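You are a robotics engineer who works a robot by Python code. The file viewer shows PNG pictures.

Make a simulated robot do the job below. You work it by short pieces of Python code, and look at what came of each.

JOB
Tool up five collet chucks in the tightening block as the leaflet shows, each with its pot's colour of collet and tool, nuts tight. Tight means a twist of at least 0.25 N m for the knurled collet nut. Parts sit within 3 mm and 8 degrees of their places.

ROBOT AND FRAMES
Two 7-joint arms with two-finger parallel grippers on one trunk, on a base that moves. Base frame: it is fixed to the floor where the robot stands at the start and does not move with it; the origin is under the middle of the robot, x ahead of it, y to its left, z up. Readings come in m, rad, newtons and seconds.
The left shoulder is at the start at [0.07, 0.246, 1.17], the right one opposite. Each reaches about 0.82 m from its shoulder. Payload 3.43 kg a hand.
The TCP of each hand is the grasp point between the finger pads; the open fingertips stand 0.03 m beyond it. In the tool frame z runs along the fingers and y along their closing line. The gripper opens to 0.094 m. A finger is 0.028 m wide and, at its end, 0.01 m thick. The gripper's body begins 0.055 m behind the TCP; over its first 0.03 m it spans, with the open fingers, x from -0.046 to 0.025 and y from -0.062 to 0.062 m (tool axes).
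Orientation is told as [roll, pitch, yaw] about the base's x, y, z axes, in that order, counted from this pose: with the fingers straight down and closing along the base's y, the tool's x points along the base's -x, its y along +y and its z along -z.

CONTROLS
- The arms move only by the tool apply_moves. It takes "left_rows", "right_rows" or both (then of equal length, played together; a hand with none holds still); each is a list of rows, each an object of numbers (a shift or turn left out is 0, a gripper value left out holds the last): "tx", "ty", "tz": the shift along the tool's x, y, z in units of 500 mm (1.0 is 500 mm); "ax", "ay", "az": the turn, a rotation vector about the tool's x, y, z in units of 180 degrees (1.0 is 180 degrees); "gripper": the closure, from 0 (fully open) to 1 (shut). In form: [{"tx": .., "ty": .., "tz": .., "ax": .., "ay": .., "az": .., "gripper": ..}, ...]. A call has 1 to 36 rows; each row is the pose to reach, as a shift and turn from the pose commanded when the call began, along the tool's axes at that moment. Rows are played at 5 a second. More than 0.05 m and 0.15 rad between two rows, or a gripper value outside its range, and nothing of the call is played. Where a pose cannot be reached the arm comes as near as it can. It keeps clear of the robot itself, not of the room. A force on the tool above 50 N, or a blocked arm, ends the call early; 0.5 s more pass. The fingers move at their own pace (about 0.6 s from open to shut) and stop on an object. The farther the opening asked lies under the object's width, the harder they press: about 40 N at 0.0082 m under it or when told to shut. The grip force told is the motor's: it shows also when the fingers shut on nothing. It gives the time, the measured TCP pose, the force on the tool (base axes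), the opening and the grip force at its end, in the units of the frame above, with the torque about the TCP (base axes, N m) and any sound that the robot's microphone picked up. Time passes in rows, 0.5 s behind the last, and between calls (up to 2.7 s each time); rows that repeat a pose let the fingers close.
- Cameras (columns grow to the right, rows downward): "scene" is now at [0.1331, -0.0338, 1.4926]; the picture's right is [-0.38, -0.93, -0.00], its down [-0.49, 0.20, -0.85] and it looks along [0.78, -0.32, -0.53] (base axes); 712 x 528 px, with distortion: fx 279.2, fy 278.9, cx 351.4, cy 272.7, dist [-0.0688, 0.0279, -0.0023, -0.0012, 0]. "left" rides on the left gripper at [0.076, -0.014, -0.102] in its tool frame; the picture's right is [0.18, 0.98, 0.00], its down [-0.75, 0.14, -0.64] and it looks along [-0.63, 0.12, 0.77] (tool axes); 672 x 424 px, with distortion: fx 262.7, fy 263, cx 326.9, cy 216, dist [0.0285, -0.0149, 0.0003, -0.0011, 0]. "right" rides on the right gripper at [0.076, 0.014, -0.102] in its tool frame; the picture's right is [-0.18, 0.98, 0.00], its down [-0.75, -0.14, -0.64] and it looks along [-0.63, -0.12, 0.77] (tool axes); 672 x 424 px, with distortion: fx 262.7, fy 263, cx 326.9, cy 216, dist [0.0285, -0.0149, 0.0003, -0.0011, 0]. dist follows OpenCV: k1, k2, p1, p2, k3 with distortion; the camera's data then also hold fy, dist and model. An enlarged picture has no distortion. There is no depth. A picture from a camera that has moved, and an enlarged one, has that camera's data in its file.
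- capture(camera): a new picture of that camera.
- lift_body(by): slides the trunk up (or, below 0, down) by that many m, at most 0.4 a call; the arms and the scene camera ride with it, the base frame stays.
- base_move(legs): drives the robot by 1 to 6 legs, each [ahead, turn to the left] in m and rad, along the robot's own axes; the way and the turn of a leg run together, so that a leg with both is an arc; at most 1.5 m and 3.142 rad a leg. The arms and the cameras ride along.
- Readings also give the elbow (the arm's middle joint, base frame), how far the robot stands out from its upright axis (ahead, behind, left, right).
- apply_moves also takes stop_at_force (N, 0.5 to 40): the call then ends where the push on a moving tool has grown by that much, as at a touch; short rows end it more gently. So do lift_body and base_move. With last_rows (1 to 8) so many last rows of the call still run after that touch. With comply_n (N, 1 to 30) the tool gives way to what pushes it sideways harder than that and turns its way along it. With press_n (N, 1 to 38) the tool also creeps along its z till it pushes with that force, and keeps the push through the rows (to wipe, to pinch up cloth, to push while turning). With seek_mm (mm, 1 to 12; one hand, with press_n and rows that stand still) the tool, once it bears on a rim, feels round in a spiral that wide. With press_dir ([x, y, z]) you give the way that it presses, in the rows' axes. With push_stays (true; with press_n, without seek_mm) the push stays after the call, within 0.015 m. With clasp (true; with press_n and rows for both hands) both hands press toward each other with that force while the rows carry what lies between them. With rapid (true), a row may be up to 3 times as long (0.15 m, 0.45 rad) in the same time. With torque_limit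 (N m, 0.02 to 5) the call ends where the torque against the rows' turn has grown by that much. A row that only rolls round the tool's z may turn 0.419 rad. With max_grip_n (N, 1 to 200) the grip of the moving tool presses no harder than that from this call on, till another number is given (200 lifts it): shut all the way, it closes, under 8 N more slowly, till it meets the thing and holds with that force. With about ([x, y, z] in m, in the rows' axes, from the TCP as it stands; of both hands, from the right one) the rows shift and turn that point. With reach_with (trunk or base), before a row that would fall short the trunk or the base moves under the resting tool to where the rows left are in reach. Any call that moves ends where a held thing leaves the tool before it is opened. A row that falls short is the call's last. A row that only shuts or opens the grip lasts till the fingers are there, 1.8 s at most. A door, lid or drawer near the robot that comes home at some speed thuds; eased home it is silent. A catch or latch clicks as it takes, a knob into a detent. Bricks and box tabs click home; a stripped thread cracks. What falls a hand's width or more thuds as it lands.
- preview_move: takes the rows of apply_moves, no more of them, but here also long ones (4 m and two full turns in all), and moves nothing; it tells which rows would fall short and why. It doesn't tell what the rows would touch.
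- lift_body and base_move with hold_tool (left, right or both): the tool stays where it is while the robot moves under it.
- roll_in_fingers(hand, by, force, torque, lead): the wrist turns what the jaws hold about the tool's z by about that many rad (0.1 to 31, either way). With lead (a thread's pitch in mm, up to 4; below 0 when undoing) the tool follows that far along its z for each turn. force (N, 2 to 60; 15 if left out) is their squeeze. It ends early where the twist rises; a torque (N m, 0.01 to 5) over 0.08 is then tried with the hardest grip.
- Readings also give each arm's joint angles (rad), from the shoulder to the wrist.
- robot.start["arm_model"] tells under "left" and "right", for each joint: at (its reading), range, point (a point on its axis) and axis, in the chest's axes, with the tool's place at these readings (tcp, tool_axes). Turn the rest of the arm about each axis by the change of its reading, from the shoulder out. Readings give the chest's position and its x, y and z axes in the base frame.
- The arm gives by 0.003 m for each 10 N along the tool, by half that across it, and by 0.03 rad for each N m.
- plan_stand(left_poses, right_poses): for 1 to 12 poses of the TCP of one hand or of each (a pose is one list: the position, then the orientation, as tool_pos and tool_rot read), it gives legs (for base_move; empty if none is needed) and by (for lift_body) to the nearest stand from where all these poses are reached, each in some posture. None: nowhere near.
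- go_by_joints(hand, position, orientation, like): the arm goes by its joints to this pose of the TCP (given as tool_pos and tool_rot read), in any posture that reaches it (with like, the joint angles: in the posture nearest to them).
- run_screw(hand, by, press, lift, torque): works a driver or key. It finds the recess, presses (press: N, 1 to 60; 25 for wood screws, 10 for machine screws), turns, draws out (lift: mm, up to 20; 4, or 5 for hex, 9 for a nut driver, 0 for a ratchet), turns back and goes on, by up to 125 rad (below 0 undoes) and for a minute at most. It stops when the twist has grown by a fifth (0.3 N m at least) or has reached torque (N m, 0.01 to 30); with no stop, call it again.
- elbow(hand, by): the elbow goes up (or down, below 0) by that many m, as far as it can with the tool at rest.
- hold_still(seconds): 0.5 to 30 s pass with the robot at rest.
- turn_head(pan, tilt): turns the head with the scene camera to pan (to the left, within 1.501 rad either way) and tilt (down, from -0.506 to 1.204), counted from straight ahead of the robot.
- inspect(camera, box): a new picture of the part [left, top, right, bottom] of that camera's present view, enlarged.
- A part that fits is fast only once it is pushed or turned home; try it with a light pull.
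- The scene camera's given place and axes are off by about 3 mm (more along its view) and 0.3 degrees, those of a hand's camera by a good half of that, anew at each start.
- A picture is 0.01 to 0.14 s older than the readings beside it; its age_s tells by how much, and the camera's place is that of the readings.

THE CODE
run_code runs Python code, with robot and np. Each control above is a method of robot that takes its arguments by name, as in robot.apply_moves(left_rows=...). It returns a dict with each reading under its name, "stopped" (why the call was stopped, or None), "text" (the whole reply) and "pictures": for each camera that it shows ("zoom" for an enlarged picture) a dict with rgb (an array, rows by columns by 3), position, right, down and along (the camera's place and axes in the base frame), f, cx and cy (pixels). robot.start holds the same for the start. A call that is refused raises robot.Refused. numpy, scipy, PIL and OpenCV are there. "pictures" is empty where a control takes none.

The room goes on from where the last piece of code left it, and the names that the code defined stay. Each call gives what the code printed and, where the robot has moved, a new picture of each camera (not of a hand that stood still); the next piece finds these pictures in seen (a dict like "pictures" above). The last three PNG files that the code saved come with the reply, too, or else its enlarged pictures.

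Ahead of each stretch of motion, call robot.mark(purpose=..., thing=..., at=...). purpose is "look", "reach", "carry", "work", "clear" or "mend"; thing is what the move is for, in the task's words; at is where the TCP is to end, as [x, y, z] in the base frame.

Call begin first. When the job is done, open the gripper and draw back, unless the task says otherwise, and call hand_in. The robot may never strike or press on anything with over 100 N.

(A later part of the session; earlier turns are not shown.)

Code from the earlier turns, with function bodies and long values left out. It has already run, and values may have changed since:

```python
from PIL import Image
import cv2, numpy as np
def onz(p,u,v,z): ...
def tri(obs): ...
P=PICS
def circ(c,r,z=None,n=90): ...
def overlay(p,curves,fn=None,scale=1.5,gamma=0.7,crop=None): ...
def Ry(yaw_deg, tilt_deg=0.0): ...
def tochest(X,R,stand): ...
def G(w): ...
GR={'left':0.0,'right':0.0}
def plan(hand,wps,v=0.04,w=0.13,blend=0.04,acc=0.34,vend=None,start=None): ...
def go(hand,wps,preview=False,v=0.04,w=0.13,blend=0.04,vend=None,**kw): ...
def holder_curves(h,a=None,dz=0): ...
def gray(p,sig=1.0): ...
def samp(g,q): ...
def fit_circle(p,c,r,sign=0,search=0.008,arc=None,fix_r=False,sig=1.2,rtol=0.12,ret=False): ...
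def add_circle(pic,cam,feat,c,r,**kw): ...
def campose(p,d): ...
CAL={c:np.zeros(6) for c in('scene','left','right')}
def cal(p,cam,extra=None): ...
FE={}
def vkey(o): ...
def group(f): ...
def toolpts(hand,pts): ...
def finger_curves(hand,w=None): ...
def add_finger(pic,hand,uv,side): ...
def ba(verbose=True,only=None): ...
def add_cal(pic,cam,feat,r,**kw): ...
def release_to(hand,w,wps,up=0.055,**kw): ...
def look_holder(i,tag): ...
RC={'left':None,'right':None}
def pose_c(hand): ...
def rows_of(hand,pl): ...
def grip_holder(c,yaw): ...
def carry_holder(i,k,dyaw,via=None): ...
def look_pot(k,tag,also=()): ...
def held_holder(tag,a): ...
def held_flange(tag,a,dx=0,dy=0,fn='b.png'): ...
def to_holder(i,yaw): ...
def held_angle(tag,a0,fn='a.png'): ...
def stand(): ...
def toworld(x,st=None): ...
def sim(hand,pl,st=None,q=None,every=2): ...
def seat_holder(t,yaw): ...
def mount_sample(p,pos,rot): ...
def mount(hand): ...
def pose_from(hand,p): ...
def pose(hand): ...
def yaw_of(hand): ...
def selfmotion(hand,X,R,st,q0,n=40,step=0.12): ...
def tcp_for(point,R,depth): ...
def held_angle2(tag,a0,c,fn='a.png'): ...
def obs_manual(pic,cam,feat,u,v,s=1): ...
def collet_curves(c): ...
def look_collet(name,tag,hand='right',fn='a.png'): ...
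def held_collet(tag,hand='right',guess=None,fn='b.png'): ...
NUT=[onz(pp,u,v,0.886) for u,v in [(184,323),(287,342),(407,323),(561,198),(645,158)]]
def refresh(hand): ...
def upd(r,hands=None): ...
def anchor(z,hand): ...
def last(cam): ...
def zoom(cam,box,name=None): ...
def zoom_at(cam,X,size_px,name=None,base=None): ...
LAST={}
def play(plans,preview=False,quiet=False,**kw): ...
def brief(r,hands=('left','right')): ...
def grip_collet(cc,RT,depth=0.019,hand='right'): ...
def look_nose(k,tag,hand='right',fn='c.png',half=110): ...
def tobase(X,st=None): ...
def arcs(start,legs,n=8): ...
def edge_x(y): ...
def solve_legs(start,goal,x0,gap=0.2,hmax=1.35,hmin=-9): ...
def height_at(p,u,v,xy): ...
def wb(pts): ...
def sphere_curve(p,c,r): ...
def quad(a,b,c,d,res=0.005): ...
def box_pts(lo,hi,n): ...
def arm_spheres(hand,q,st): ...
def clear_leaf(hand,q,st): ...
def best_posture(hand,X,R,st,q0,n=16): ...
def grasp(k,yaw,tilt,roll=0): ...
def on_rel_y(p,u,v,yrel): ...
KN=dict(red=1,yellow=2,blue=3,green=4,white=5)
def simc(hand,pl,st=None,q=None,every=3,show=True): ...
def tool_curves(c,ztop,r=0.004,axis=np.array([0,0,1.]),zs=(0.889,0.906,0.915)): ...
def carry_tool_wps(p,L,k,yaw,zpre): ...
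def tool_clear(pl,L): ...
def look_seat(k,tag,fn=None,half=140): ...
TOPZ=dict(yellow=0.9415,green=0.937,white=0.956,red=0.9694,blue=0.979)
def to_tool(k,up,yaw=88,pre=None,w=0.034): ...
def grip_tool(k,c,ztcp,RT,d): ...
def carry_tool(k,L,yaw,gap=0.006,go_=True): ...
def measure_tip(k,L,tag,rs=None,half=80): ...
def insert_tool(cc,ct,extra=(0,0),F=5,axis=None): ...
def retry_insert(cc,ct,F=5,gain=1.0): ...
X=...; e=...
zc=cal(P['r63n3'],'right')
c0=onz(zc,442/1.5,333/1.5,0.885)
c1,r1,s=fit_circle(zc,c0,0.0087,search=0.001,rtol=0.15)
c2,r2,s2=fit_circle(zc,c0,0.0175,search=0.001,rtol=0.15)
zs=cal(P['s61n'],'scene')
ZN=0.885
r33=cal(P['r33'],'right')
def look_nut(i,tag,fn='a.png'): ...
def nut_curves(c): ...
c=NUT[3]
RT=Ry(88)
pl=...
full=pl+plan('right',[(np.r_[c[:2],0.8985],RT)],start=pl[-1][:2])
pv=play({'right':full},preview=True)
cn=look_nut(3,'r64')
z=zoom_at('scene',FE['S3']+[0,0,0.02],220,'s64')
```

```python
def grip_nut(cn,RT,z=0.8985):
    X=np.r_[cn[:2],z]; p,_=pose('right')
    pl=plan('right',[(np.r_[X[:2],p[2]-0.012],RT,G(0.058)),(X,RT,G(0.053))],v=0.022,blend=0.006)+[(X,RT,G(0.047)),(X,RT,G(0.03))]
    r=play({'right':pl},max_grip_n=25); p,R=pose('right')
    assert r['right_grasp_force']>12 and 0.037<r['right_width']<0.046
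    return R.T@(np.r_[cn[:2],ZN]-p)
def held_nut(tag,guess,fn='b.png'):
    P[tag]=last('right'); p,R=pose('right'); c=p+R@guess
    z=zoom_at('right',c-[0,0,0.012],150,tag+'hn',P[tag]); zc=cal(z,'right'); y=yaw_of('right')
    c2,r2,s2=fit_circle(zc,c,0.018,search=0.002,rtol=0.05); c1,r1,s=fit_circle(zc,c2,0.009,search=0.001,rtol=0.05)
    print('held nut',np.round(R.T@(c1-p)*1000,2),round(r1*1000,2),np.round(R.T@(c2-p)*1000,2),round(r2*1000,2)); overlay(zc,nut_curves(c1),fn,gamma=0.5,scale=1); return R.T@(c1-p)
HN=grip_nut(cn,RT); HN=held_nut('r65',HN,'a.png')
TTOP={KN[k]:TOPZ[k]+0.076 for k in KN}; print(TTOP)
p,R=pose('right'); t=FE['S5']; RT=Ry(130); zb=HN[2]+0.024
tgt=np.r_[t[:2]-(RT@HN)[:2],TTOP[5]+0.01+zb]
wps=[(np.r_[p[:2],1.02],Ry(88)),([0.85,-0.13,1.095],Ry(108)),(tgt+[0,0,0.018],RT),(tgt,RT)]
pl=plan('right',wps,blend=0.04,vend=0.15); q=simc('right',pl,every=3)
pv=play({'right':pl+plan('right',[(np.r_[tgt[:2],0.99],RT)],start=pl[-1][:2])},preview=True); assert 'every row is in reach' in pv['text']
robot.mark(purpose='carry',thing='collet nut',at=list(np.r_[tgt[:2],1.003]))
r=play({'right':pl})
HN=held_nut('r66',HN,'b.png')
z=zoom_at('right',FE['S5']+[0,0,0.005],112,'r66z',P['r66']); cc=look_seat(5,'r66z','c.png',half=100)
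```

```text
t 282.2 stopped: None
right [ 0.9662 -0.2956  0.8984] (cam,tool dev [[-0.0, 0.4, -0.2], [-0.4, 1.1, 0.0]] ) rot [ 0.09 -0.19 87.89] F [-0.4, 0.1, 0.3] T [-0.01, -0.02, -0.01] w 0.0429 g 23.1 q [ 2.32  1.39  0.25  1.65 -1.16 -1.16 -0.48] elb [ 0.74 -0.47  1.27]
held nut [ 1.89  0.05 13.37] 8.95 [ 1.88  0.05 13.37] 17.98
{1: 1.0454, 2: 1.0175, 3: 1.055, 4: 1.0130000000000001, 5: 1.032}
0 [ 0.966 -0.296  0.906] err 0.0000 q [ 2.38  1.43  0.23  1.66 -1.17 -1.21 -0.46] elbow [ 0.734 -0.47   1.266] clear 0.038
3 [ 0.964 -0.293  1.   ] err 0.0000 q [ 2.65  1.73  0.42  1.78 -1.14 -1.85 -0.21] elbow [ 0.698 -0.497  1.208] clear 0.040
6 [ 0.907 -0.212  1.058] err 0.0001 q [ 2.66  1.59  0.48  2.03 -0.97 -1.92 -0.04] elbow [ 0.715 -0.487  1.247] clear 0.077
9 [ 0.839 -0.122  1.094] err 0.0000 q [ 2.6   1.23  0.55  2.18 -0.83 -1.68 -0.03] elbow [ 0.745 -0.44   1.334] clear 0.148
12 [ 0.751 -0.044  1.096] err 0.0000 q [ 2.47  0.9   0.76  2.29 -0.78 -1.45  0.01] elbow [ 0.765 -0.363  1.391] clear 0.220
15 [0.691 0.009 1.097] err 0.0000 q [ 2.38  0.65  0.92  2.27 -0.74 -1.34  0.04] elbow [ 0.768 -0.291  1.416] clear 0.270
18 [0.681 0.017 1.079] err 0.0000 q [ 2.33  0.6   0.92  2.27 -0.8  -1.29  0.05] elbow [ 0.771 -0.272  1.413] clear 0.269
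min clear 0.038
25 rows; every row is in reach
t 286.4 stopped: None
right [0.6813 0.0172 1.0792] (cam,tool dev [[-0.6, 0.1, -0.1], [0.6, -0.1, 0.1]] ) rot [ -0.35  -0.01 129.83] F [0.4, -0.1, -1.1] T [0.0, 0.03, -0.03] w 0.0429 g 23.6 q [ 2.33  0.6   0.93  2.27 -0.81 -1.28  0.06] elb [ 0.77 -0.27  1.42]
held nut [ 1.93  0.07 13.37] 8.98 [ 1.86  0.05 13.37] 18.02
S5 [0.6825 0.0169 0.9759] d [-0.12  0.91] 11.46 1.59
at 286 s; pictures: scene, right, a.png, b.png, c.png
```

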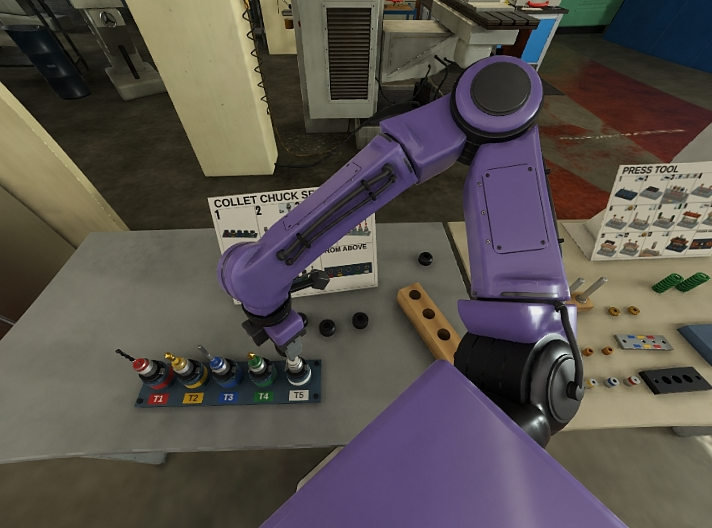

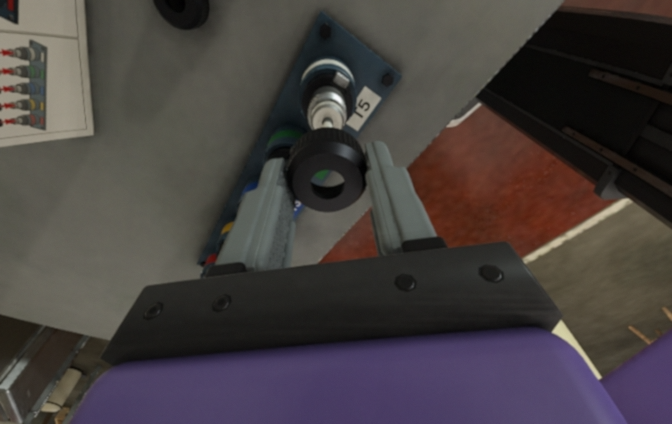

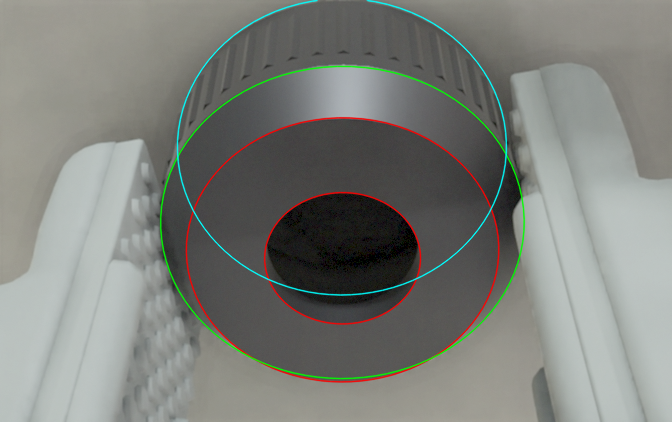

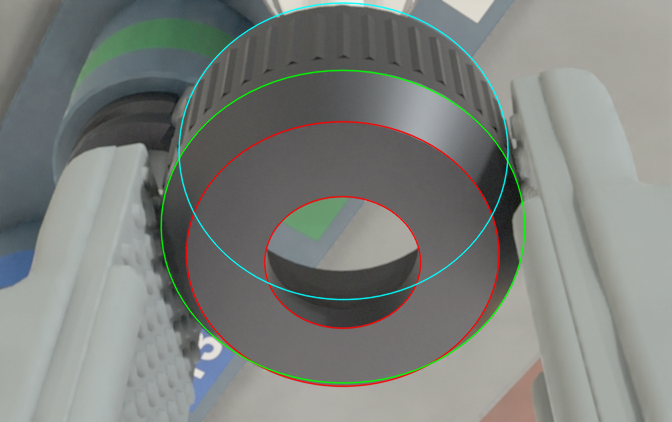

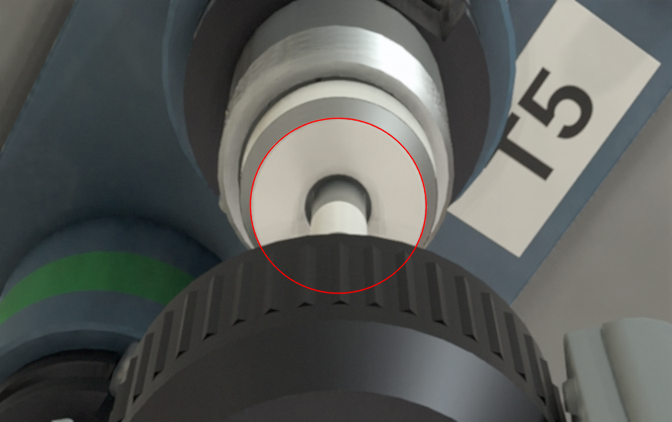

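```python
import inspect as _I
print(pose('right'), HN, cc, GR)
```

```text
(array([0.6813, 0.0172, 1.0792]), array([[ 0.6406, -0.7679,  0.0045],
       [-0.7679, -0.6405,  0.004 ],
       [-0.0002, -0.006 , -1.    ]])) [0.0019 0.0001 0.0134] [0.6825 0.0169 0.9759] {'left': 0.0, 'right': 0.6808510638297873}
at 286 s; pictures: none, as the robot has not moved
```

```python
r=robot.capture(camera='right'); P['n5a']=r['pictures']['right']
from PIL import Image
Image.fromarray(P['n5a']['rgb']).save('a.png')
p,R=pose('right'); print(p+R@HN, FE['N5'], FE['S5'], cc)
z=zoom_at('right',np.r_[cc[:2],1.01],200,'n5az',P['n5a']); zc=cal(z,'right')
overlay(zc,nut_curves(p+R@HN)+[circ(cc,0.0112)],'b.png',gamma=0.6,scale=1)
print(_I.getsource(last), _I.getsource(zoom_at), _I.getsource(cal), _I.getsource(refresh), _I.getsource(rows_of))
```

```text
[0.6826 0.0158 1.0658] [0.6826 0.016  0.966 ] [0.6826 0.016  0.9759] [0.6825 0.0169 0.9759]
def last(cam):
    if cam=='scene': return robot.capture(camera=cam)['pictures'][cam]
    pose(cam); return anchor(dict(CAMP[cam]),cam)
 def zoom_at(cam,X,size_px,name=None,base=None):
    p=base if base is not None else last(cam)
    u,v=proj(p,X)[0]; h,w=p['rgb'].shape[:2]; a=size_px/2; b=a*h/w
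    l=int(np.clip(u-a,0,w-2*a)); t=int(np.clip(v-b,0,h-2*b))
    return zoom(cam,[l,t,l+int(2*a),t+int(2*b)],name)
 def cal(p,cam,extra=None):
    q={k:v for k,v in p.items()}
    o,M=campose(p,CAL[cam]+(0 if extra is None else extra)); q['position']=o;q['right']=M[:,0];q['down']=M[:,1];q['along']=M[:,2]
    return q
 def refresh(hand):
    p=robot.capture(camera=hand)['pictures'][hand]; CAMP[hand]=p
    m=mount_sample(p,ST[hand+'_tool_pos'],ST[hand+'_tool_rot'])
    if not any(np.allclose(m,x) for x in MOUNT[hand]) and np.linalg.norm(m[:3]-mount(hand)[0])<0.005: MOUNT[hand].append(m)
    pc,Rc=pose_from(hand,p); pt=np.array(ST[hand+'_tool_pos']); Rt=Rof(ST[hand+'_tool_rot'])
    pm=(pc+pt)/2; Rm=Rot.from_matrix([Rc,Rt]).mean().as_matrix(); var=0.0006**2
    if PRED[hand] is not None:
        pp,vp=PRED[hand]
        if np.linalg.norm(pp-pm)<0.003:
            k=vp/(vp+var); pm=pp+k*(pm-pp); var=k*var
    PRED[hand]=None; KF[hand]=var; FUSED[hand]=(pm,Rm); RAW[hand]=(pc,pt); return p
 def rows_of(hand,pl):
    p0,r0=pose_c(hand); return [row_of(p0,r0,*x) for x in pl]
at 286 s; pictures: a.png, b.png
```

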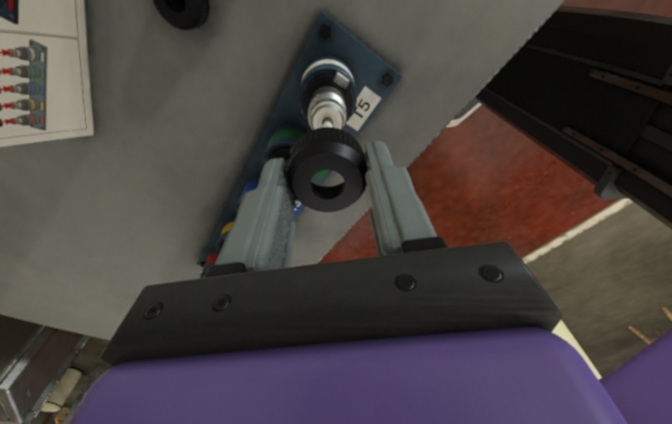

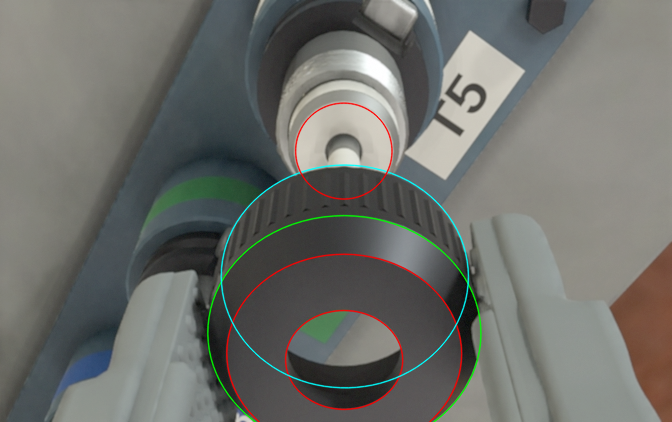

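```python
ax5=np.array([0.6825,0.0166])
X=np.r_[ax5-(RT@HN)[:2],0.997]
robot.mark(purpose='carry',thing='collet nut',at=[float(v) for v in np.r_[X[:2],1.003]])
pl=plan('right',[(np.r_[X[:2],1.06],RT,None),(X,RT,None)],v=0.012,blend=0.008)
r=play({'right':pl},stop_at_force=5)
print(r['text'])
p,R=pose('right'); print('nut top',p+R@HN)
P['n5b']=last('right')
z=zoom_at('right',np.r_[cc[:2],0.975],170,'n5bz',P['n5b']); zc=cal(z,'right')
overlay(zc,nut_curves(p+R@HN),'b.png',gamma=0.6,scale=1)
```

```text
t 290.3 stopped: None
right [0.6813 0.018  0.9971] (cam,tool dev [[0.2, -0.7, 1.0], [-0.2, 0.6, -0.9]] ) rot [ -0.27   0.05 129.82] F [0.8, -0.4, -1.2] T [-0.1, 0.14, 0.0] w 0.0429 g 23.3 q [ 2.15  0.51  0.83  2.24 -1.1  -1.1   0.12] elb [ 0.79 -0.23  1.38]
clock: 290.3
left_tool_pos: [0.1907, 0.5017, 1.1257]
left_tool_rot: [0.001, -0.659, -1.362]
left_wrist_force: [0.1, -0.8, -0.5]
left_torque: [0.0, -0.01, 0.04]
left_width: 0.0941
left_grasp_force: 0.1
left_joint angles: [1.482, 2.014, 1.682, 1.581, 0.257, -2.859, -0.962]
left_elbow: [0.019, 0.3129, 1.2641]
right_tool_pos: [0.6811, 0.0186, 0.9962]
right_tool_rot: [-0.005, 0.002, 2.266]
right_wrist_force: [0.8, -0.4, -1.2]
right_torque: [-0.1, 0.14, 0.0]
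right_width: 0.0429
right_grasp_force: 23.3
right_joint angles: [2.152, 0.508, 0.827, 2.244, -1.098, -1.105, 0.119]
right_elbow: [0.7896, -0.2336, 1.3797]
right joints allow a turn about the tool's z of: [4.189, -3.316]
trunk travel left (down, up): [-0.832, 0.008]
robot x, y, heading: [0.3316, -0.1012, 0.6]
stands out: [0.407, 0.272, 0.745, 0.443]
chest position: [0.3332, -0.1004, 1.252]
chest axes: [[0.8275, 0.5615, -0.0004], [-0.5615, 0.8275, -0.0001], [0.0002, 0.0003, 1.0]]
head pan, tilt: [-0.7, 0.899]
nut top [0.6825 0.0165 0.9837]
at 290 s; pictures: scene, right, b.png
```

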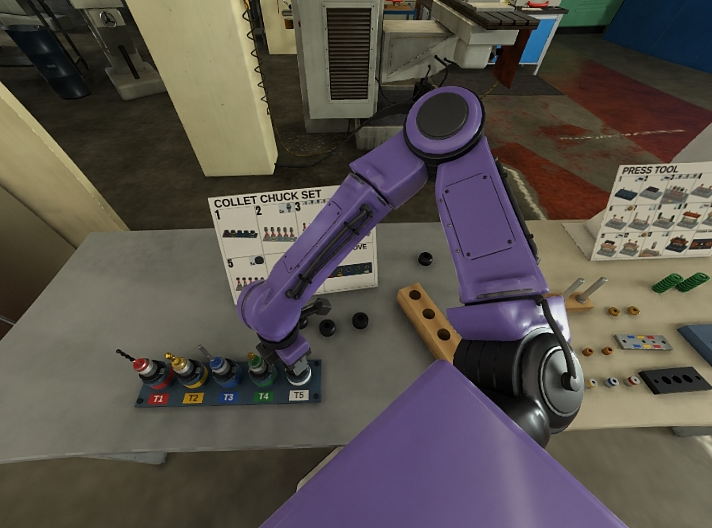

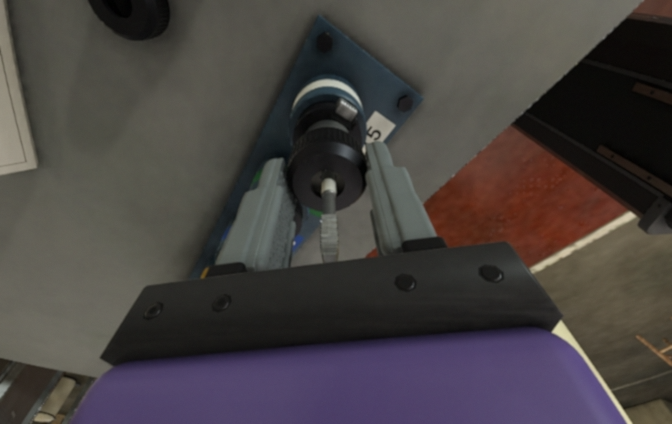

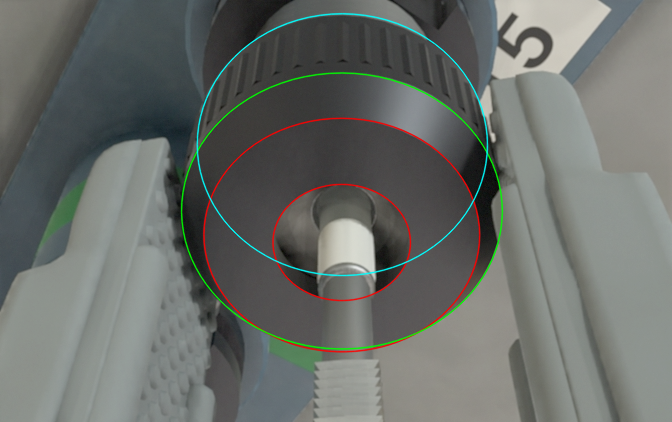

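```python
p,R=pose('right')
robot.mark(purpose='carry',thing='collet nut',at=[float(v) for v in np.r_[X[:2],0.993]])
pl=[(np.r_[X[:2],p[2]-0.001*k],RT,GR['right']) for k in range(1,10)]
r=play({'right':pl},stop_at_force=4)
p,R=pose('right'); print('nut top',p+R@HN)
P['n5c']=last('right')
z=zoom_at('right',np.r_[cc[:2],0.975],170,'n5cz',P['n5c']); zc=cal(z,'right')
overlay(zc,nut_curves(p+R@HN),'b.png',gamma=0.6,scale=1)
```

```text
t 291.5 stopped: stopped in row 3 (right hand): the force on the tool changed by as much as was asked; the commanded pose now lies on the row's line, as far along as the tool got
right [0.6811 0.0188 0.9964] (cam,tool dev [[-0.3, 0.1, 0.3], [0.3, -0.1, -0.3]] ) rot [  0.02  -0.01 129.77] F [0.8, 0.1, -0.2] T [0.0, 0.02, 0.04] w 0.0429 g 23.7 q [ 2.15  0.51  0.83  2.24 -1.09 -1.1   0.11] elb [ 0.79 -0.24  1.38]
nut top [0.6823 0.0173 0.9831]
at 291 s; pictures: scene, b.png
```

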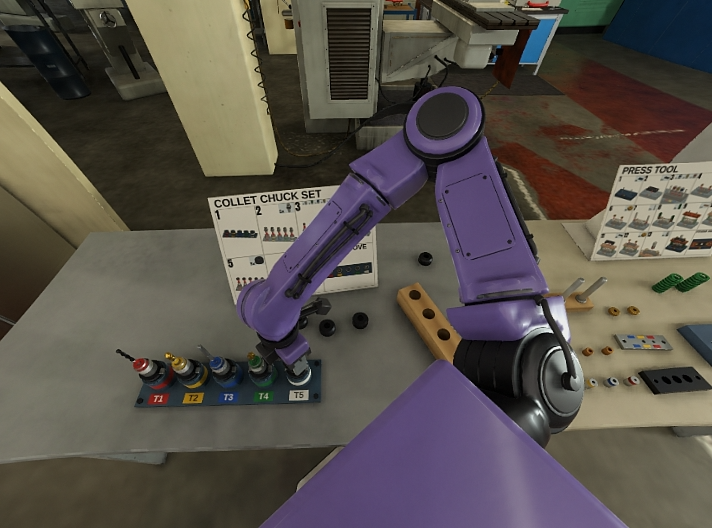

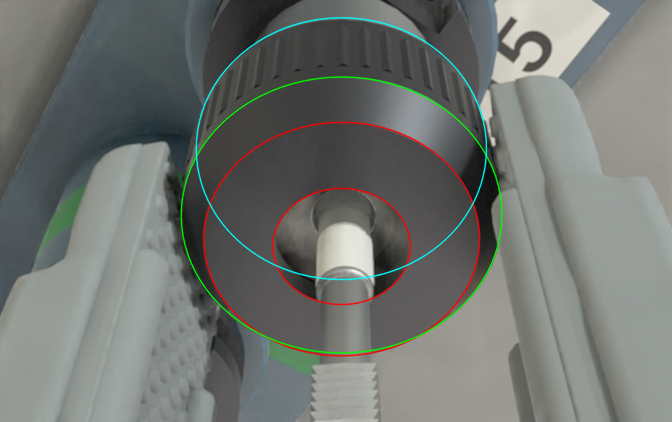

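```python
hn=held_nut('n5c',HN,'b.png')
p,R=pose('right'); Xc=p+R@np.r_[hn[:2],0]
robot.mark(purpose='work',thing='collet nut',at=[float(v) for v in Xc-[0,0,0.002]])
r=play({'right':[(p,RT,G(0.050)),(Xc,RT,G(0.050))]},max_grip_n=200,quiet=True)
r=upd(robot.roll_in_fingers(hand='right',by=19,force=15,torque=0.4,lead=1.5)); LAST['r']=r
brief(r,('right',)); GR['right']=G(r['right_width']); RC['right']=None
```

```text
held nut [ 1.91  0.03 13.37] 9.01 [ 1.84  0.03 13.37] 18.04
t 352.5 stopped: None
right [0.6822 0.0169 0.9931] (cam,tool dev [[0.2, -0.2, -0.4], [-0.2, 0.2, 0.4]] ) rot [  0.19   0.69 133.93] F [-0.8, 0.1, 0.4] T [-0.03, -0.01, 0.01] w 0.0656 g 0.1 q [ 2.04  0.57  0.92  2.23 -1.13 -1.23  0.1 ] elb [ 0.8  -0.25  1.35]
  | fingers rolled: 12.514
  | strokes: 5
at 353 s; pictures: scene, right, b.png
```

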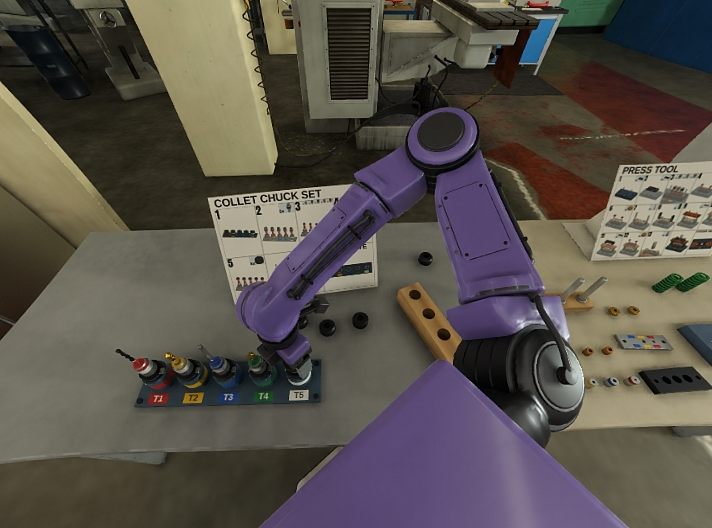

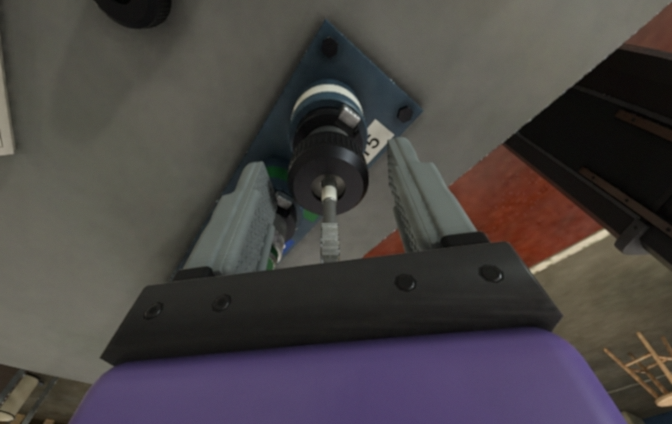

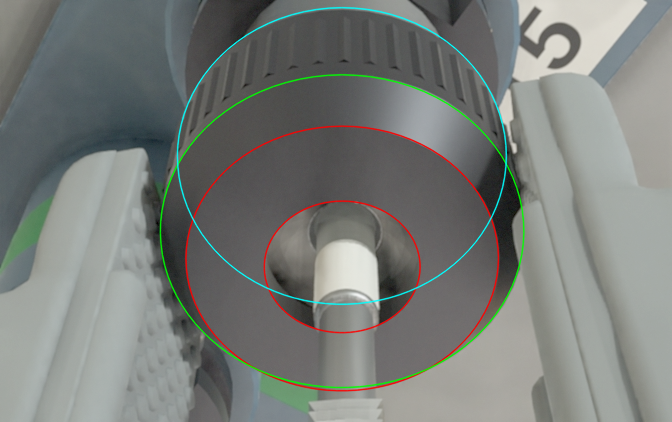

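```python
print(r['text']); print({k:v for k,v in r.items() if k not in('pictures','text') and not k.startswith('left')})
p,R=pose('right'); hn2=held_nut('n5d',R.T@(np.array([0.6824,0.0168,0.980])-p),'b.png'); print(p+R@hn2)
```

```text
clock: 352.5
left_tool_pos: [0.1905, 0.5017, 1.1257]
left_tool_rot: [0.003, -0.659, -1.362]
left_wrist_force: [0.0, 0.2, 0.2]
left_mean force: [0.3, -0.19, -0.03]
left_torque: [-0.01, 0.02, 0.0]
left_width: 0.0941
left_grasp_force: 0.0
left_joint angles: [1.478, 2.014, 1.686, 1.581, 0.258, -2.861, -0.962]
left_elbow: [0.019, 0.3129, 1.2641]
right_tool_pos: [0.682, 0.0171, 0.9935]
right_tool_rot: [0.002, 0.012, 2.338]
right_wrist_force: [-0.8, 0.1, 0.4]
right_mean force: [-0.01, -0.04, 0.09]
right_torque: [-0.03, -0.01, 0.01]
right_width: 0.0656
right_grasp_force: 0.1
right_joint angles: [2.037, 0.572, 0.916, 2.232, -1.133, -1.234, 0.101]
right_elbow: [0.8021, -0.2454, 1.3476]
trunk travel left (down, up): [-0.832, 0.008]
robot x, y, heading: [0.3316, -0.1012, 0.6]
stands out: [0.41, 0.272, 0.745, 0.458]
chest position: [0.333, -0.1001, 1.252]
chest axes: [[0.8275, 0.5615, -0.0001], [-0.5615, 0.8275, -0.0002], [0.0, 0.0002, 1.0]]
head pan, tilt: [-0.7, 0.899]
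fingers rolled: 12.514
strokes: 5
{'stopped': None, 'clock': 352.5, 'right_tool_pos': [0.682, 0.0171, 0.9935], 'right_tool_rot': [0.002, 0.012, 2.338], 'right_wrist_force': [-0.8, 0.1, 0.4], 'right_mean force': [-0.01, -0.04, 0.09], 'right_torque': [-0.03, -0.01, 0.01], 'right_width': 0.0656, 'right_grasp_force': 0.1, 'right_joint angles': [2.037, 0.572, 0.916, 2.232, -1.133, -1.234, 0.101], 'right_elbow': [0.8021, -0.2454, 1.3476], 'trunk travel left (down, up)': [-0.832, 0.008], 'robot x, y, heading': [0.3316, -0.1012, 0.6], 'stands out': [0.41, 0.272, 0.745, 0.458], 'chest position': [0.333, -0.1001, 1.252], 'chest axes': [[0.8275, 0.5615, -0.0001], [-0.5615, 0.8275, -0.0002], [0.0, 0.0002, 1.0]], 'head pan, tilt': [-0.7, 0.899], 'fingers rolled': 12.514, 'strokes': 5}
held nut [-0.27  0.05 13.07] 9.07 [-0.36  0.1  13.07] 18.23
[0.682 0.017 0.98 ]
at 353 s; pictures: b.png
```

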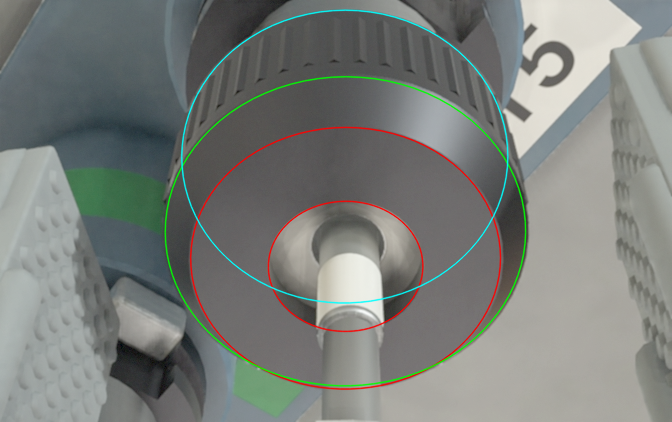

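```python
robot.mark(purpose='work',thing='collet nut',at=[0.6823,0.0169,0.992])
r=upd(robot.roll_in_fingers(hand='right',by=12,force=15,torque=0.4,lead=1.5)); LAST['r']=r
brief(r,('right',)); GR['right']=G(r['right_width']); RC['right']=None
def nut_height(tag,ax,z0=0.980,fn='b.png'):
    P[tag]=last('right'); p,R=pose('right'); c=np.r_[ax,z0]
    z=zoom_at('right',c-[0,0,0.012],150,tag+'hn',P[tag]); zc=cal(z,'right')
    c2,r2,s2=fit_circle(zc,c,0.018,search=0.003,rtol=0.06)
    o=np.array(zc['position']); c3=o+(c2-o)*0.01804/r2
    overlay(zc,nut_curves(c3),fn,gamma=0.5,scale=1)
    print('nut top by size',np.round(c3,4),'in tool',np.round(R.T@(c3-p)*1000,2),'score',round(s2,2)); return c3
c3=nut_height('n5e',np.array([0.6824,0.0168]))
```

```text
t 399.6 stopped: the twist at the wrist rose to the torque asked for
right [0.683  0.0179 0.9913] (cam,tool dev [[-0.8, 0.1, -0.6], [0.8, -0.1, 0.6]] ) rot [  0.16   0.88 117.47] F [0.6, 0.0, 0.2] T [0.03, 0.0, -0.02] w 0.0614 g 0.1 q [ 2.13  0.5   0.83  2.23 -1.1  -1.13  0.34] elb [ 0.79 -0.23  1.37]
  | fingers rolled: 6.336
  | strokes: 6
  | stopped: the twist at the wrist rose to the torque asked for
nut top by size [0.6833 0.017  0.9792] in tool [ 0.8   0.12 12.16] score 1.1
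at 400 s; pictures: scene, right, b.png
```

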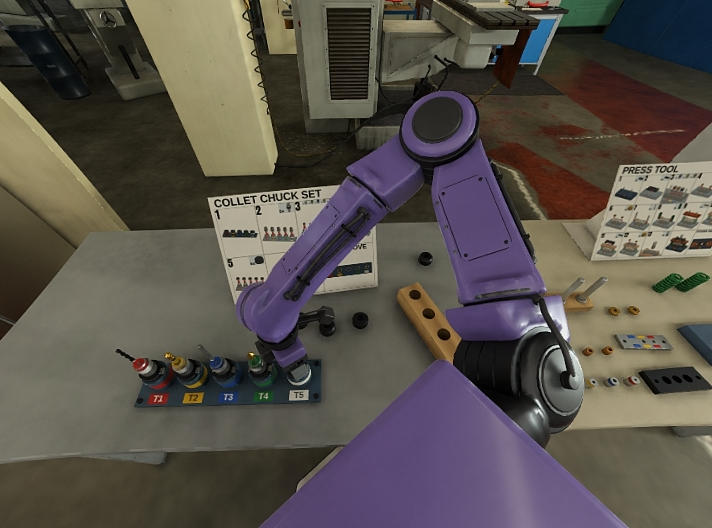

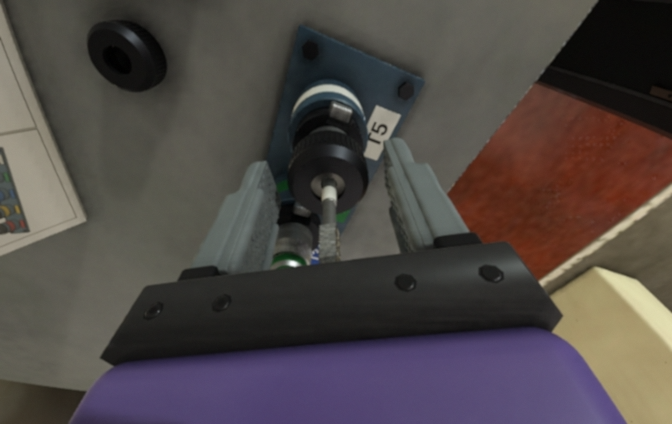

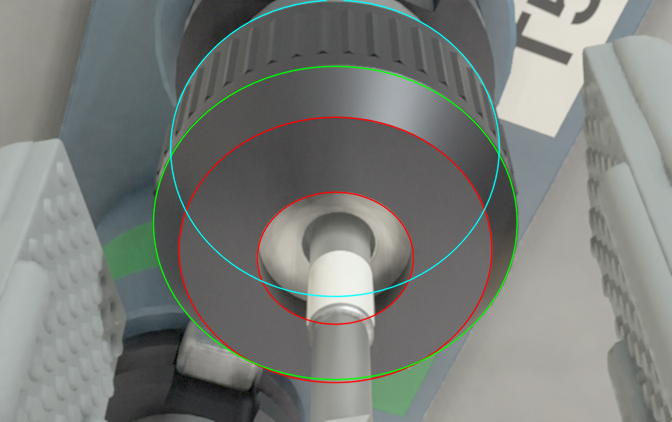

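```python
P['sc5']=last('scene'); p,R=pose('right')
z=zoom_at('scene',p+[0,0,0.05],125,'sc5z',P['sc5'])
zc=cal(z,'scene') if 'scene' in CAL else z
def boxc(p,R,x0,x1,y0,y1,zz): 
    c=np.array([[x0,y0,zz],[x1,y0,zz],[x1,y1,zz],[x0,y1,zz],[x0,y0,zz]])
    pts=np.concatenate([np.linspace(c[i],c[i+1],20) for i in range(4)])
    return p+pts@R.T
overlay(zc,[boxc(p,R,-0.046,0.025,-0.062,0.062,-0.055),(boxc(p,R,-0.046,0.025,-0.062,0.062,-0.085),(0,255,0))],'b.png',gamma=0.6,scale=1)
Image.fromarray((255*(z['rgb']/255.)**0.6).astype('uint8')).save('a.png')
print(list(P.keys()))
```

```text
['sc1', 'blk1', 'rack1', 'parts1', 'p45s', 'p45l', 'p12s', 'h12s', 'h345s', 'h345l', 'sc2', 'l2', 'sc3', 'r3', 'h45r', 'pots3', 'h3s', 'r4', 'h5r4', 'h4r4', 'f4', 'r5', 'h5r5', 'r6', 't1r6', 't2r6', 's7', 'r7', 'r8', 'r8z', 's8', 'r8h3', 'r9', 'r9z', 'r9h', 'r9f', 's9', 's10', 'r11', 'r11z', 'r11h2', 'r12', 'r12f', 's12', 'r13', 'r13z', 'r13T4', 'r13f', 's14', 'r15', 'r15z', 'r15h1', 'r16', 'r16f', 'r17', 'r17z', 'r17f', 'r17t5', 'r18', 'r18z', 'r19', 'r19f', 'r20', 'r20z', 'r20f', 's20', 's21', 's21z', 's21y', 's21b', 'r21', 'r21b', 'r21n4', 'r21n3', 's21n', 'r22', 'r22blue', 'r23', 'r23hc', 'r23blue', 's23', 's23b', 'r25', 'r25blue', 'r26', 'r26hc', 'r27', 'r27hc', 'r27N3', 'r28', 'r28hc', 'r29', 'r29yellow', 's29', 'r30', 'r30hc', 'r31', 'r31hc', 'r31N2', 's32', 'room1', 'r33', 's33', 's33c', 'r33white', 'r33green', 'r33red', 'r34', 'r34white', 'r34w', 'r35', 'r35hc', 'r36', 'r36hc', 'r36N5', 'r37', 'r37t', 's37', 'r37u', 'r37l', 'r38', 'r38green', 'r39', 'r39hc', 'r40', 'r40hc', 'r40N4', 'r40col', 'r40S3', 'r40S5', 'r41', 'r41red', 's41', 'r41t', 'r42', 'r42hc', 'r42t', 'r43', 'r43hc', 'r43N1', 's44', 's44w', 'l45', 's45', 'l45z', 'r46', 's46', 'r46z', 'r47', 'r47z', 'r47red', 'r48', 'r48z',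 'r49', 'r49z', 's49', 's49z', 'r50', 'r50z', 's50z', 'r51', 'r51z', 's51z', 'rtred', 'rtredz', 's52z', 'r53', 'r53z', 'r53s', 'r54', 'r54z', 's54z', 'rtyellow', 'rtyellowz', 'r55', 'r55z', 'r55s', 'r56', 'r56z', 'rtgreen', 'rtgreenz', 'r57', 'r57z', 'r57s', 'r58', 'r58z', 'r59', 'r59z', 'r59s', 'r60', 'r60z', 'rtwhite', 'rtwhitez', 's61n', 'r62', 'r62z', 'r62s', 'r62n3', 'r62n2', 'r63', 'r63z', 'r63n3', 'r63leaf', 'r64', 'r64z', 's64', 'r65', 'r65hn', 'r66', 'r66hn', 'r66z', 'n5a', 'n5az', 'n5b', 'n5bz', 'n5c', 'n5cz', 'n5chn', 'n5d', 'n5dhn', 'n5e', 'n5ehn', 'sc5', 'sc5z']
at 400 s; pictures: b.png, a.png
```

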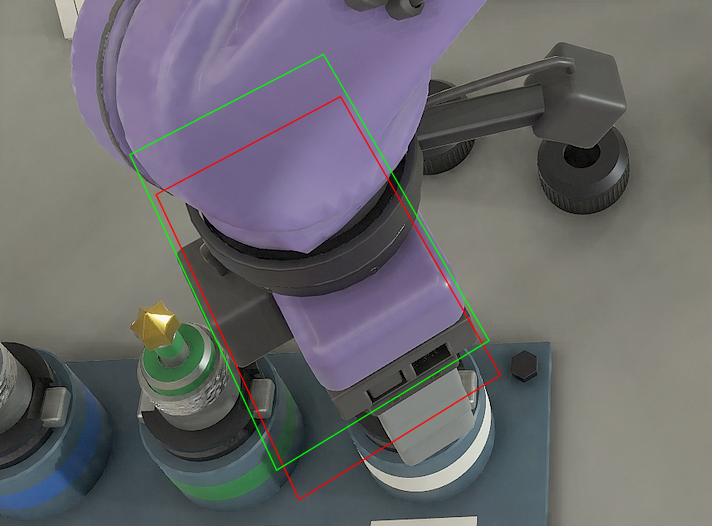

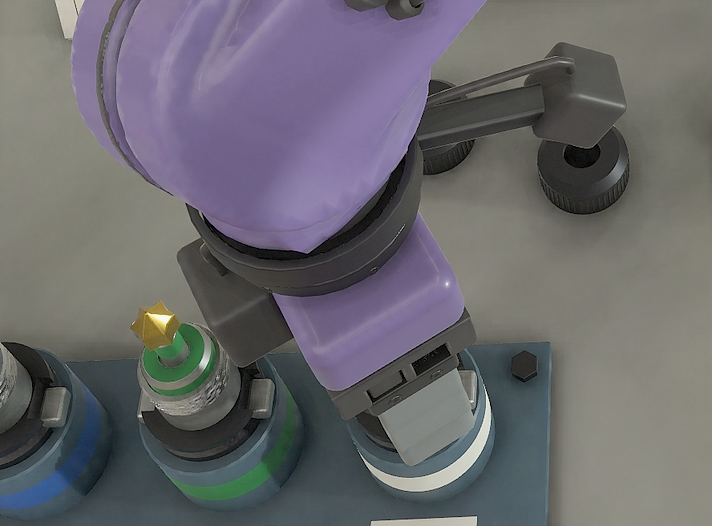

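```python
p,R=pose('right'); print(NUT)
RT=Ry(115)
wps=[(p+[0.003,-0.005,0.06],Ry(117),G(0.062)),([0.80,-0.08,1.085],Ry(112),G(0.06)),([0.89,-0.27,1.04],Ry(110),None),(np.r_[NUT[4][:2],0.975],RT,None),(np.r_[NUT[4][:2],0.94],RT,G(0.058))]
pl=plan('right',wps,blend=0.05)
print(simc('right',pl,every=2))
play({'right':pl},preview=True);
```

```text
[array([0.8326, 0.0178, 0.885 ]), array([ 0.8045, -0.0564,  0.885 ]), array([ 0.8175, -0.1465,  0.885 ]), array([ 0.9659, -0.2992,  0.885 ]), array([ 1.0176, -0.3846,  0.885 ])]
0 [0.683 0.017 0.998] err 0.0001 q [ 2.14  0.52  0.84  2.24 -1.08 -1.14  0.33] elbow [ 0.791 -0.236  1.377] clear 0.226
2 [0.693 0.007 1.048] err 0.0000 q [ 2.27  0.63  0.87  2.28 -0.93 -1.24  0.27] elbow [ 0.782 -0.275  1.396] clear 0.243
4 [ 0.751 -0.04   1.07 ] err 0.0000 q [ 2.39  0.88  0.76  2.29 -0.88 -1.38  0.14] elbow [ 0.774 -0.352  1.382] clear 0.208
6 [ 0.804 -0.095  1.079] err 0.0000 q [ 2.51  1.14  0.62  2.26 -0.87 -1.56  0.02] elbow [ 0.757 -0.418  1.348] clear 0.169
8 [ 0.84  -0.163  1.065] err 0.0001 q [ 2.66  1.49  0.47  2.25 -0.95 -1.84 -0.05] elbow [ 0.725 -0.479  1.272] clear 0.135
10 [ 0.872 -0.232  1.049] err 0.0002 q [ 2.69  1.88  0.54  2.18 -0.97 -2.23 -0.1 ] elbow [ 0.68  -0.501  1.175] clear 0.104
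12 [ 0.916 -0.293  1.027] err 0.0000 q [ 2.71  2.02  0.58  2.   -1.06 -2.31 -0.33] elbow [ 0.662 -0.499  1.142] clear 0.083
14 [ 0.97  -0.342  0.999] err 0.0000 q [ 2.88  2.05  0.47  1.73 -1.2  -2.26 -0.64] elbow [ 0.673 -0.484  1.127] clear 0.070
16 [ 1.017 -0.384  0.967] err 0.0000 q [ 2.93  1.86  0.24  1.43 -1.25 -1.88 -1.  ] elbow [ 0.698 -0.487  1.171] clear 0.105
18 [ 1.018 -0.385  0.94 ] err 0.0002 q [ 2.95  1.82  0.11  1.39 -1.27 -1.74 -1.07] elbow [ 0.701 -0.487  1.178] clear 0.106
min clear 0.070
[ 2.9506  1.8242  0.1118  1.3949 -1.2679 -1.739  -1.0721]
19 rows; every row is in reach
at 400 s; pictures: scene
```

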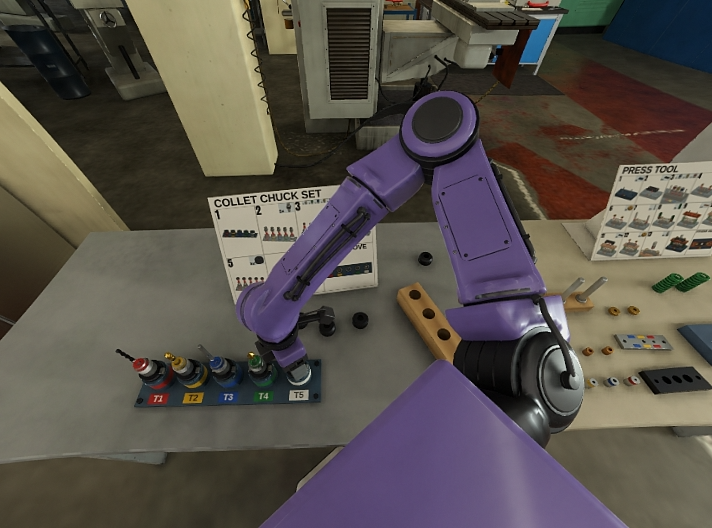

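```python
robot.mark(purpose='reach',thing='collet nut',at=[float(v) for v in np.r_[NUT[4][:2],0.8985]])
r=play({'right':pl})
cn=look_nut(4,'n4a')
p,R=pose('right'); print('nut in tool',np.round(R.T@(cn-p)*1000,1))
```

```text
t 404.0 stopped: None
right [ 1.0193 -0.3842  0.9406] (cam,tool dev [[0.1, 0.1, -0.2], [0.3, -0.0, 0.3]] ) rot [ -0.09  -0.02 115.45] F [-0.5, -0.3, 0.1] T [0.04, 0.04, 0.01] w 0.0586 g 0.1 q [ 2.53  1.49  0.19  1.38 -1.03 -1.38 -1.21] elb [ 0.73 -0.48  1.26]
nut [ 1.0179 -0.3833  0.885 ] 8.92 1.69 [ 1.0179 -0.3833  0.885 ] 17.97 1.08
nut in tool [-1.4  0.9 55.6]
at 404 s; pictures: scene, right, a.png
```

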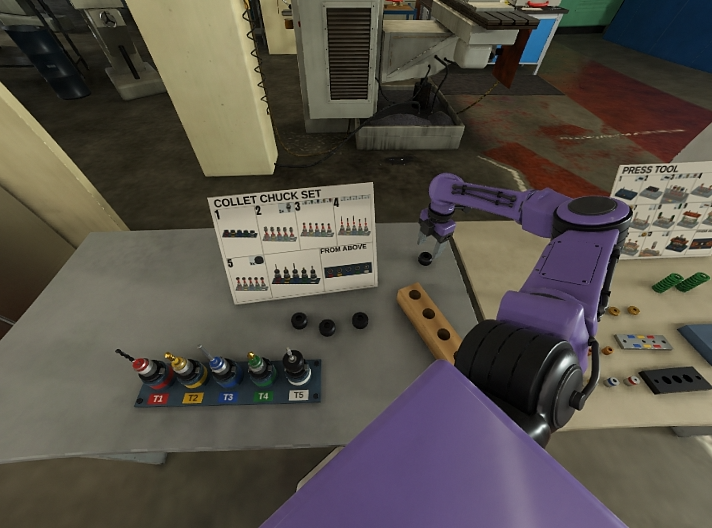

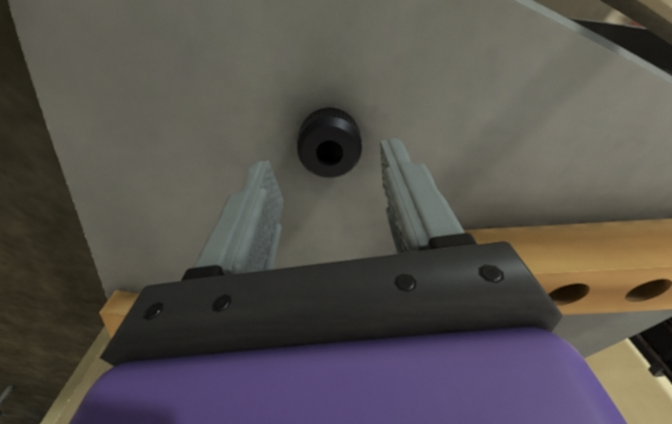

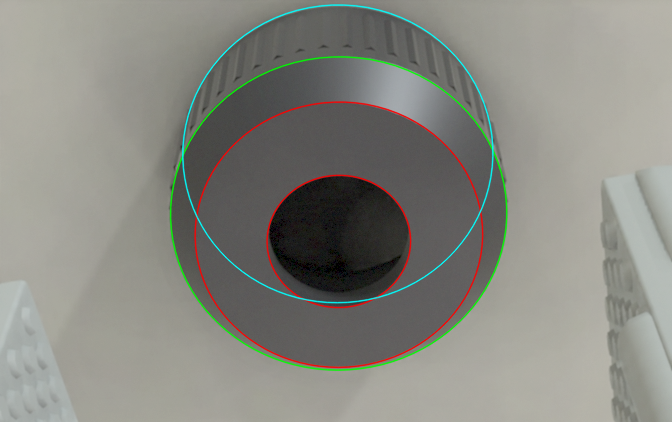

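```python
HN=grip_nut(cn,RT,z=0.897); print(HN)
HN=held_nut('n4b',HN,'b.png')
p,R=pose('right')
ax4=np.array(FE['S4'][:2])+[0,0.0007]
RT=Ry(130); X=np.r_[ax4-(RT@HN)[:2],1.065]
wps=[(p+[0,0,0.05],Ry(115),None),([0.89,-0.27,1.03],Ry(110),None),([0.80,-0.07,1.09],Ry(118),None),(np.r_[X[:2]+[0.03,-0.015],1.095],RT,None),(X,RT,None)]
pl=plan('right',wps,blend=0.05)
simc('right',pl,every=2); play({'right':pl},preview=True);
```

```text
t 406.4 stopped: None
right [ 1.0178 -0.3828  0.8975] (cam,tool dev [[-0.0, 0.8, 0.9], [-0.1, -0.2, -0.4]] ) rot [ -0.    -0.02 114.88] F [0.5, 0.0, 0.8] T [0.01, -0.03, 0.01] w 0.0426 g 23.3 q [ 2.24  1.35  0.23  1.33 -0.92 -1.12 -1.33] elb [ 0.75 -0.46  1.27]
[0.0005 0.0001 0.0125]
held nut [ 0.33  0.01 12.45] 8.99 [ 0.33  0.02 12.45] 18.1
0 [ 1.018 -0.383  0.905] err 0.0000 q [ 2.3   1.38  0.21  1.34 -0.94 -1.16 -1.31] elbow [ 0.743 -0.461  1.271] clear 0.109
2 [ 1.006 -0.373  0.954] err 0.0001 q [ 2.75  1.76  0.26  1.49 -1.21 -1.71 -1.01] elbow [ 0.698 -0.495  1.198] clear 0.094
4 [ 0.953 -0.326  0.989] err 0.0000 q [ 2.52  1.87  0.6   1.81 -1.19 -1.94 -0.68] elbow [ 0.671 -0.508  1.18 ] clear 0.061
6 [ 0.901 -0.277  1.023] err 0.0000 q [ 2.44  1.89  0.72  2.06 -1.09 -2.07 -0.36] elbow [ 0.664 -0.513  1.183] clear 0.082
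8 [ 0.864 -0.212  1.047] err 0.0000 q [ 2.45  1.72  0.69  2.2  -1.   -2.   -0.17] elbow [ 0.695 -0.502  1.219] clear 0.108
10 [ 0.833 -0.142  1.068] err 0.0000 q [ 2.46  1.4   0.67  2.25 -0.93 -1.77 -0.08] elbow [ 0.739 -0.463  1.289] clear 0.142
12 [ 0.8   -0.073  1.087] err 0.0000 q [ 2.4   1.08  0.76  2.22 -0.84 -1.58 -0.03] elbow [ 0.768 -0.399  1.351] clear 0.175
14 [ 0.764 -0.003  1.092] err 0.0000 q [ 2.3   0.8   0.89  2.15 -0.78 -1.46 -0.01] elbow [ 0.783 -0.322  1.384] clear 0.205
16 [0.726 0.067 1.094] err 0.0000 q [ 2.21  0.54  1.01  2.01 -0.73 -1.41 -0.01] elbow [ 0.782 -0.245  1.396] clear 0.236
18 [0.692 0.097 1.07 ] err 0.0000 q [ 2.15  0.39  1.03  1.97 -0.77 -1.33  0.04] elbow [ 0.777 -0.2    1.391] clear 0.251
19 [0.687 0.099 1.065] err 0.0001 q [ 2.14  0.38  1.03  1.97 -0.79 -1.32  0.06] elbow [ 0.776 -0.195  1.39 ] clear 0.253
min clear 0.061
20 rows; every row is in reach
at 406 s; pictures: scene, right, b.png
```

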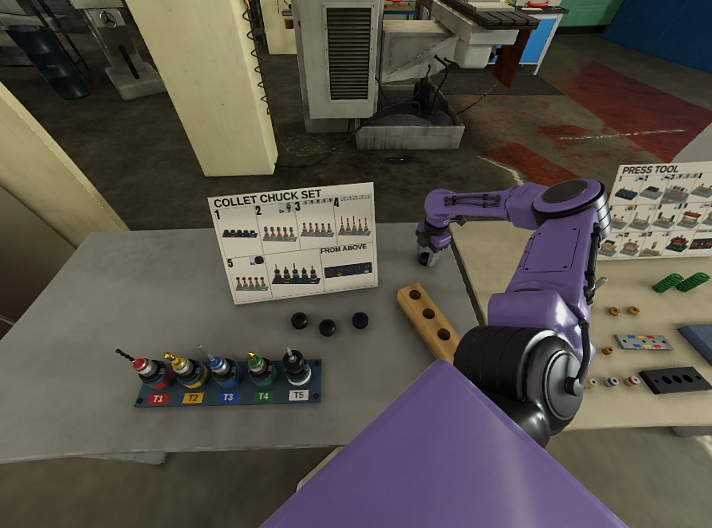

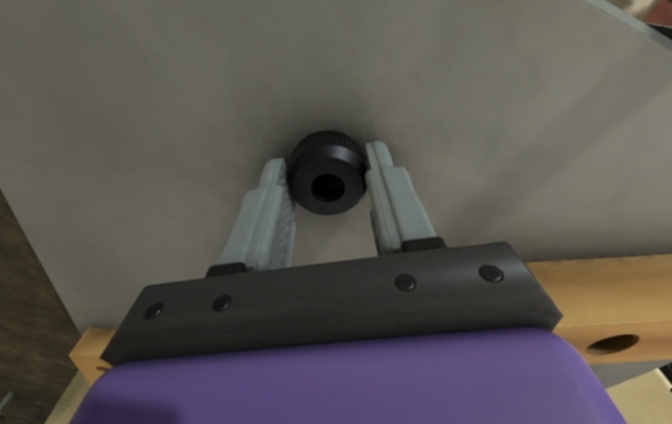

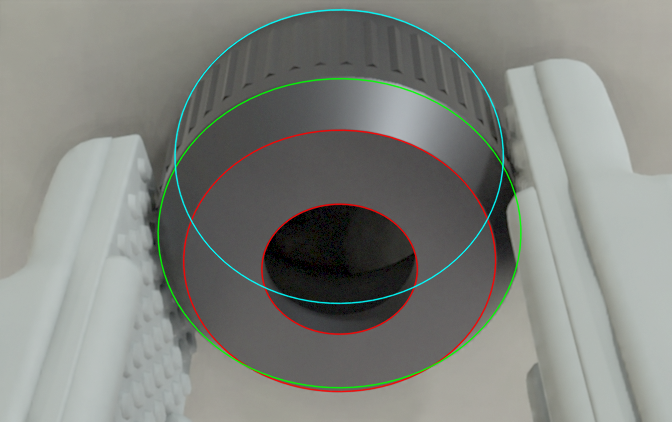

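```python
robot.mark(purpose='carry',thing='collet nut',at=[float(v) for v in np.r_[X[:2],0.996]])
r=play({'right':pl})
HN=held_nut('n4c',HN,'b.png')
p,R=pose('right')
z=zoom_at('right',np.r_[ax4,0.99],130,'n4cz',P['n4c'])
cc=look_seat(4,'n4cz','a.png',half=80)
print('nut top',p+R@HN,'bottom',p+R@(HN+[0,0,0.024]))
P['sc6']=last('scene'); z=zoom_at('scene',np.r_[ax4,1.02],120,'sc6z',P['sc6']); Image.fromarray((255*(z['rgb']/255.)**0.6).astype('uint8')).save('c.png')
```

```text
t 410.8 stopped: None
right [0.6869 0.0974 1.0663] (cam,tool dev [[-0.2, 0.1, 0.2], [0.1, -0.3, 0.0]] ) rot [ -0.29   0.21 130.32] F [0.0, 0.0, -0.2] T [-0.02, 0.0, -0.02] w 0.0424 g 22.8 q [ 2.14  0.38  1.04  1.98 -0.79 -1.33  0.06] elb [ 0.78 -0.19  1.39]
held nut [ 0.24  0.01 12.45] 9.03 [ 0.19  0.01 12.45] 18.11
S4 [0.6879 0.0976 0.9759] d [ 0.55 -0.41] 11.19 2.35
nut top [0.6871 0.0973 1.0538] bottom [0.6873 0.0973 1.0298]
at 411 s; pictures: scene, right, b.png, a.png, c.png
```

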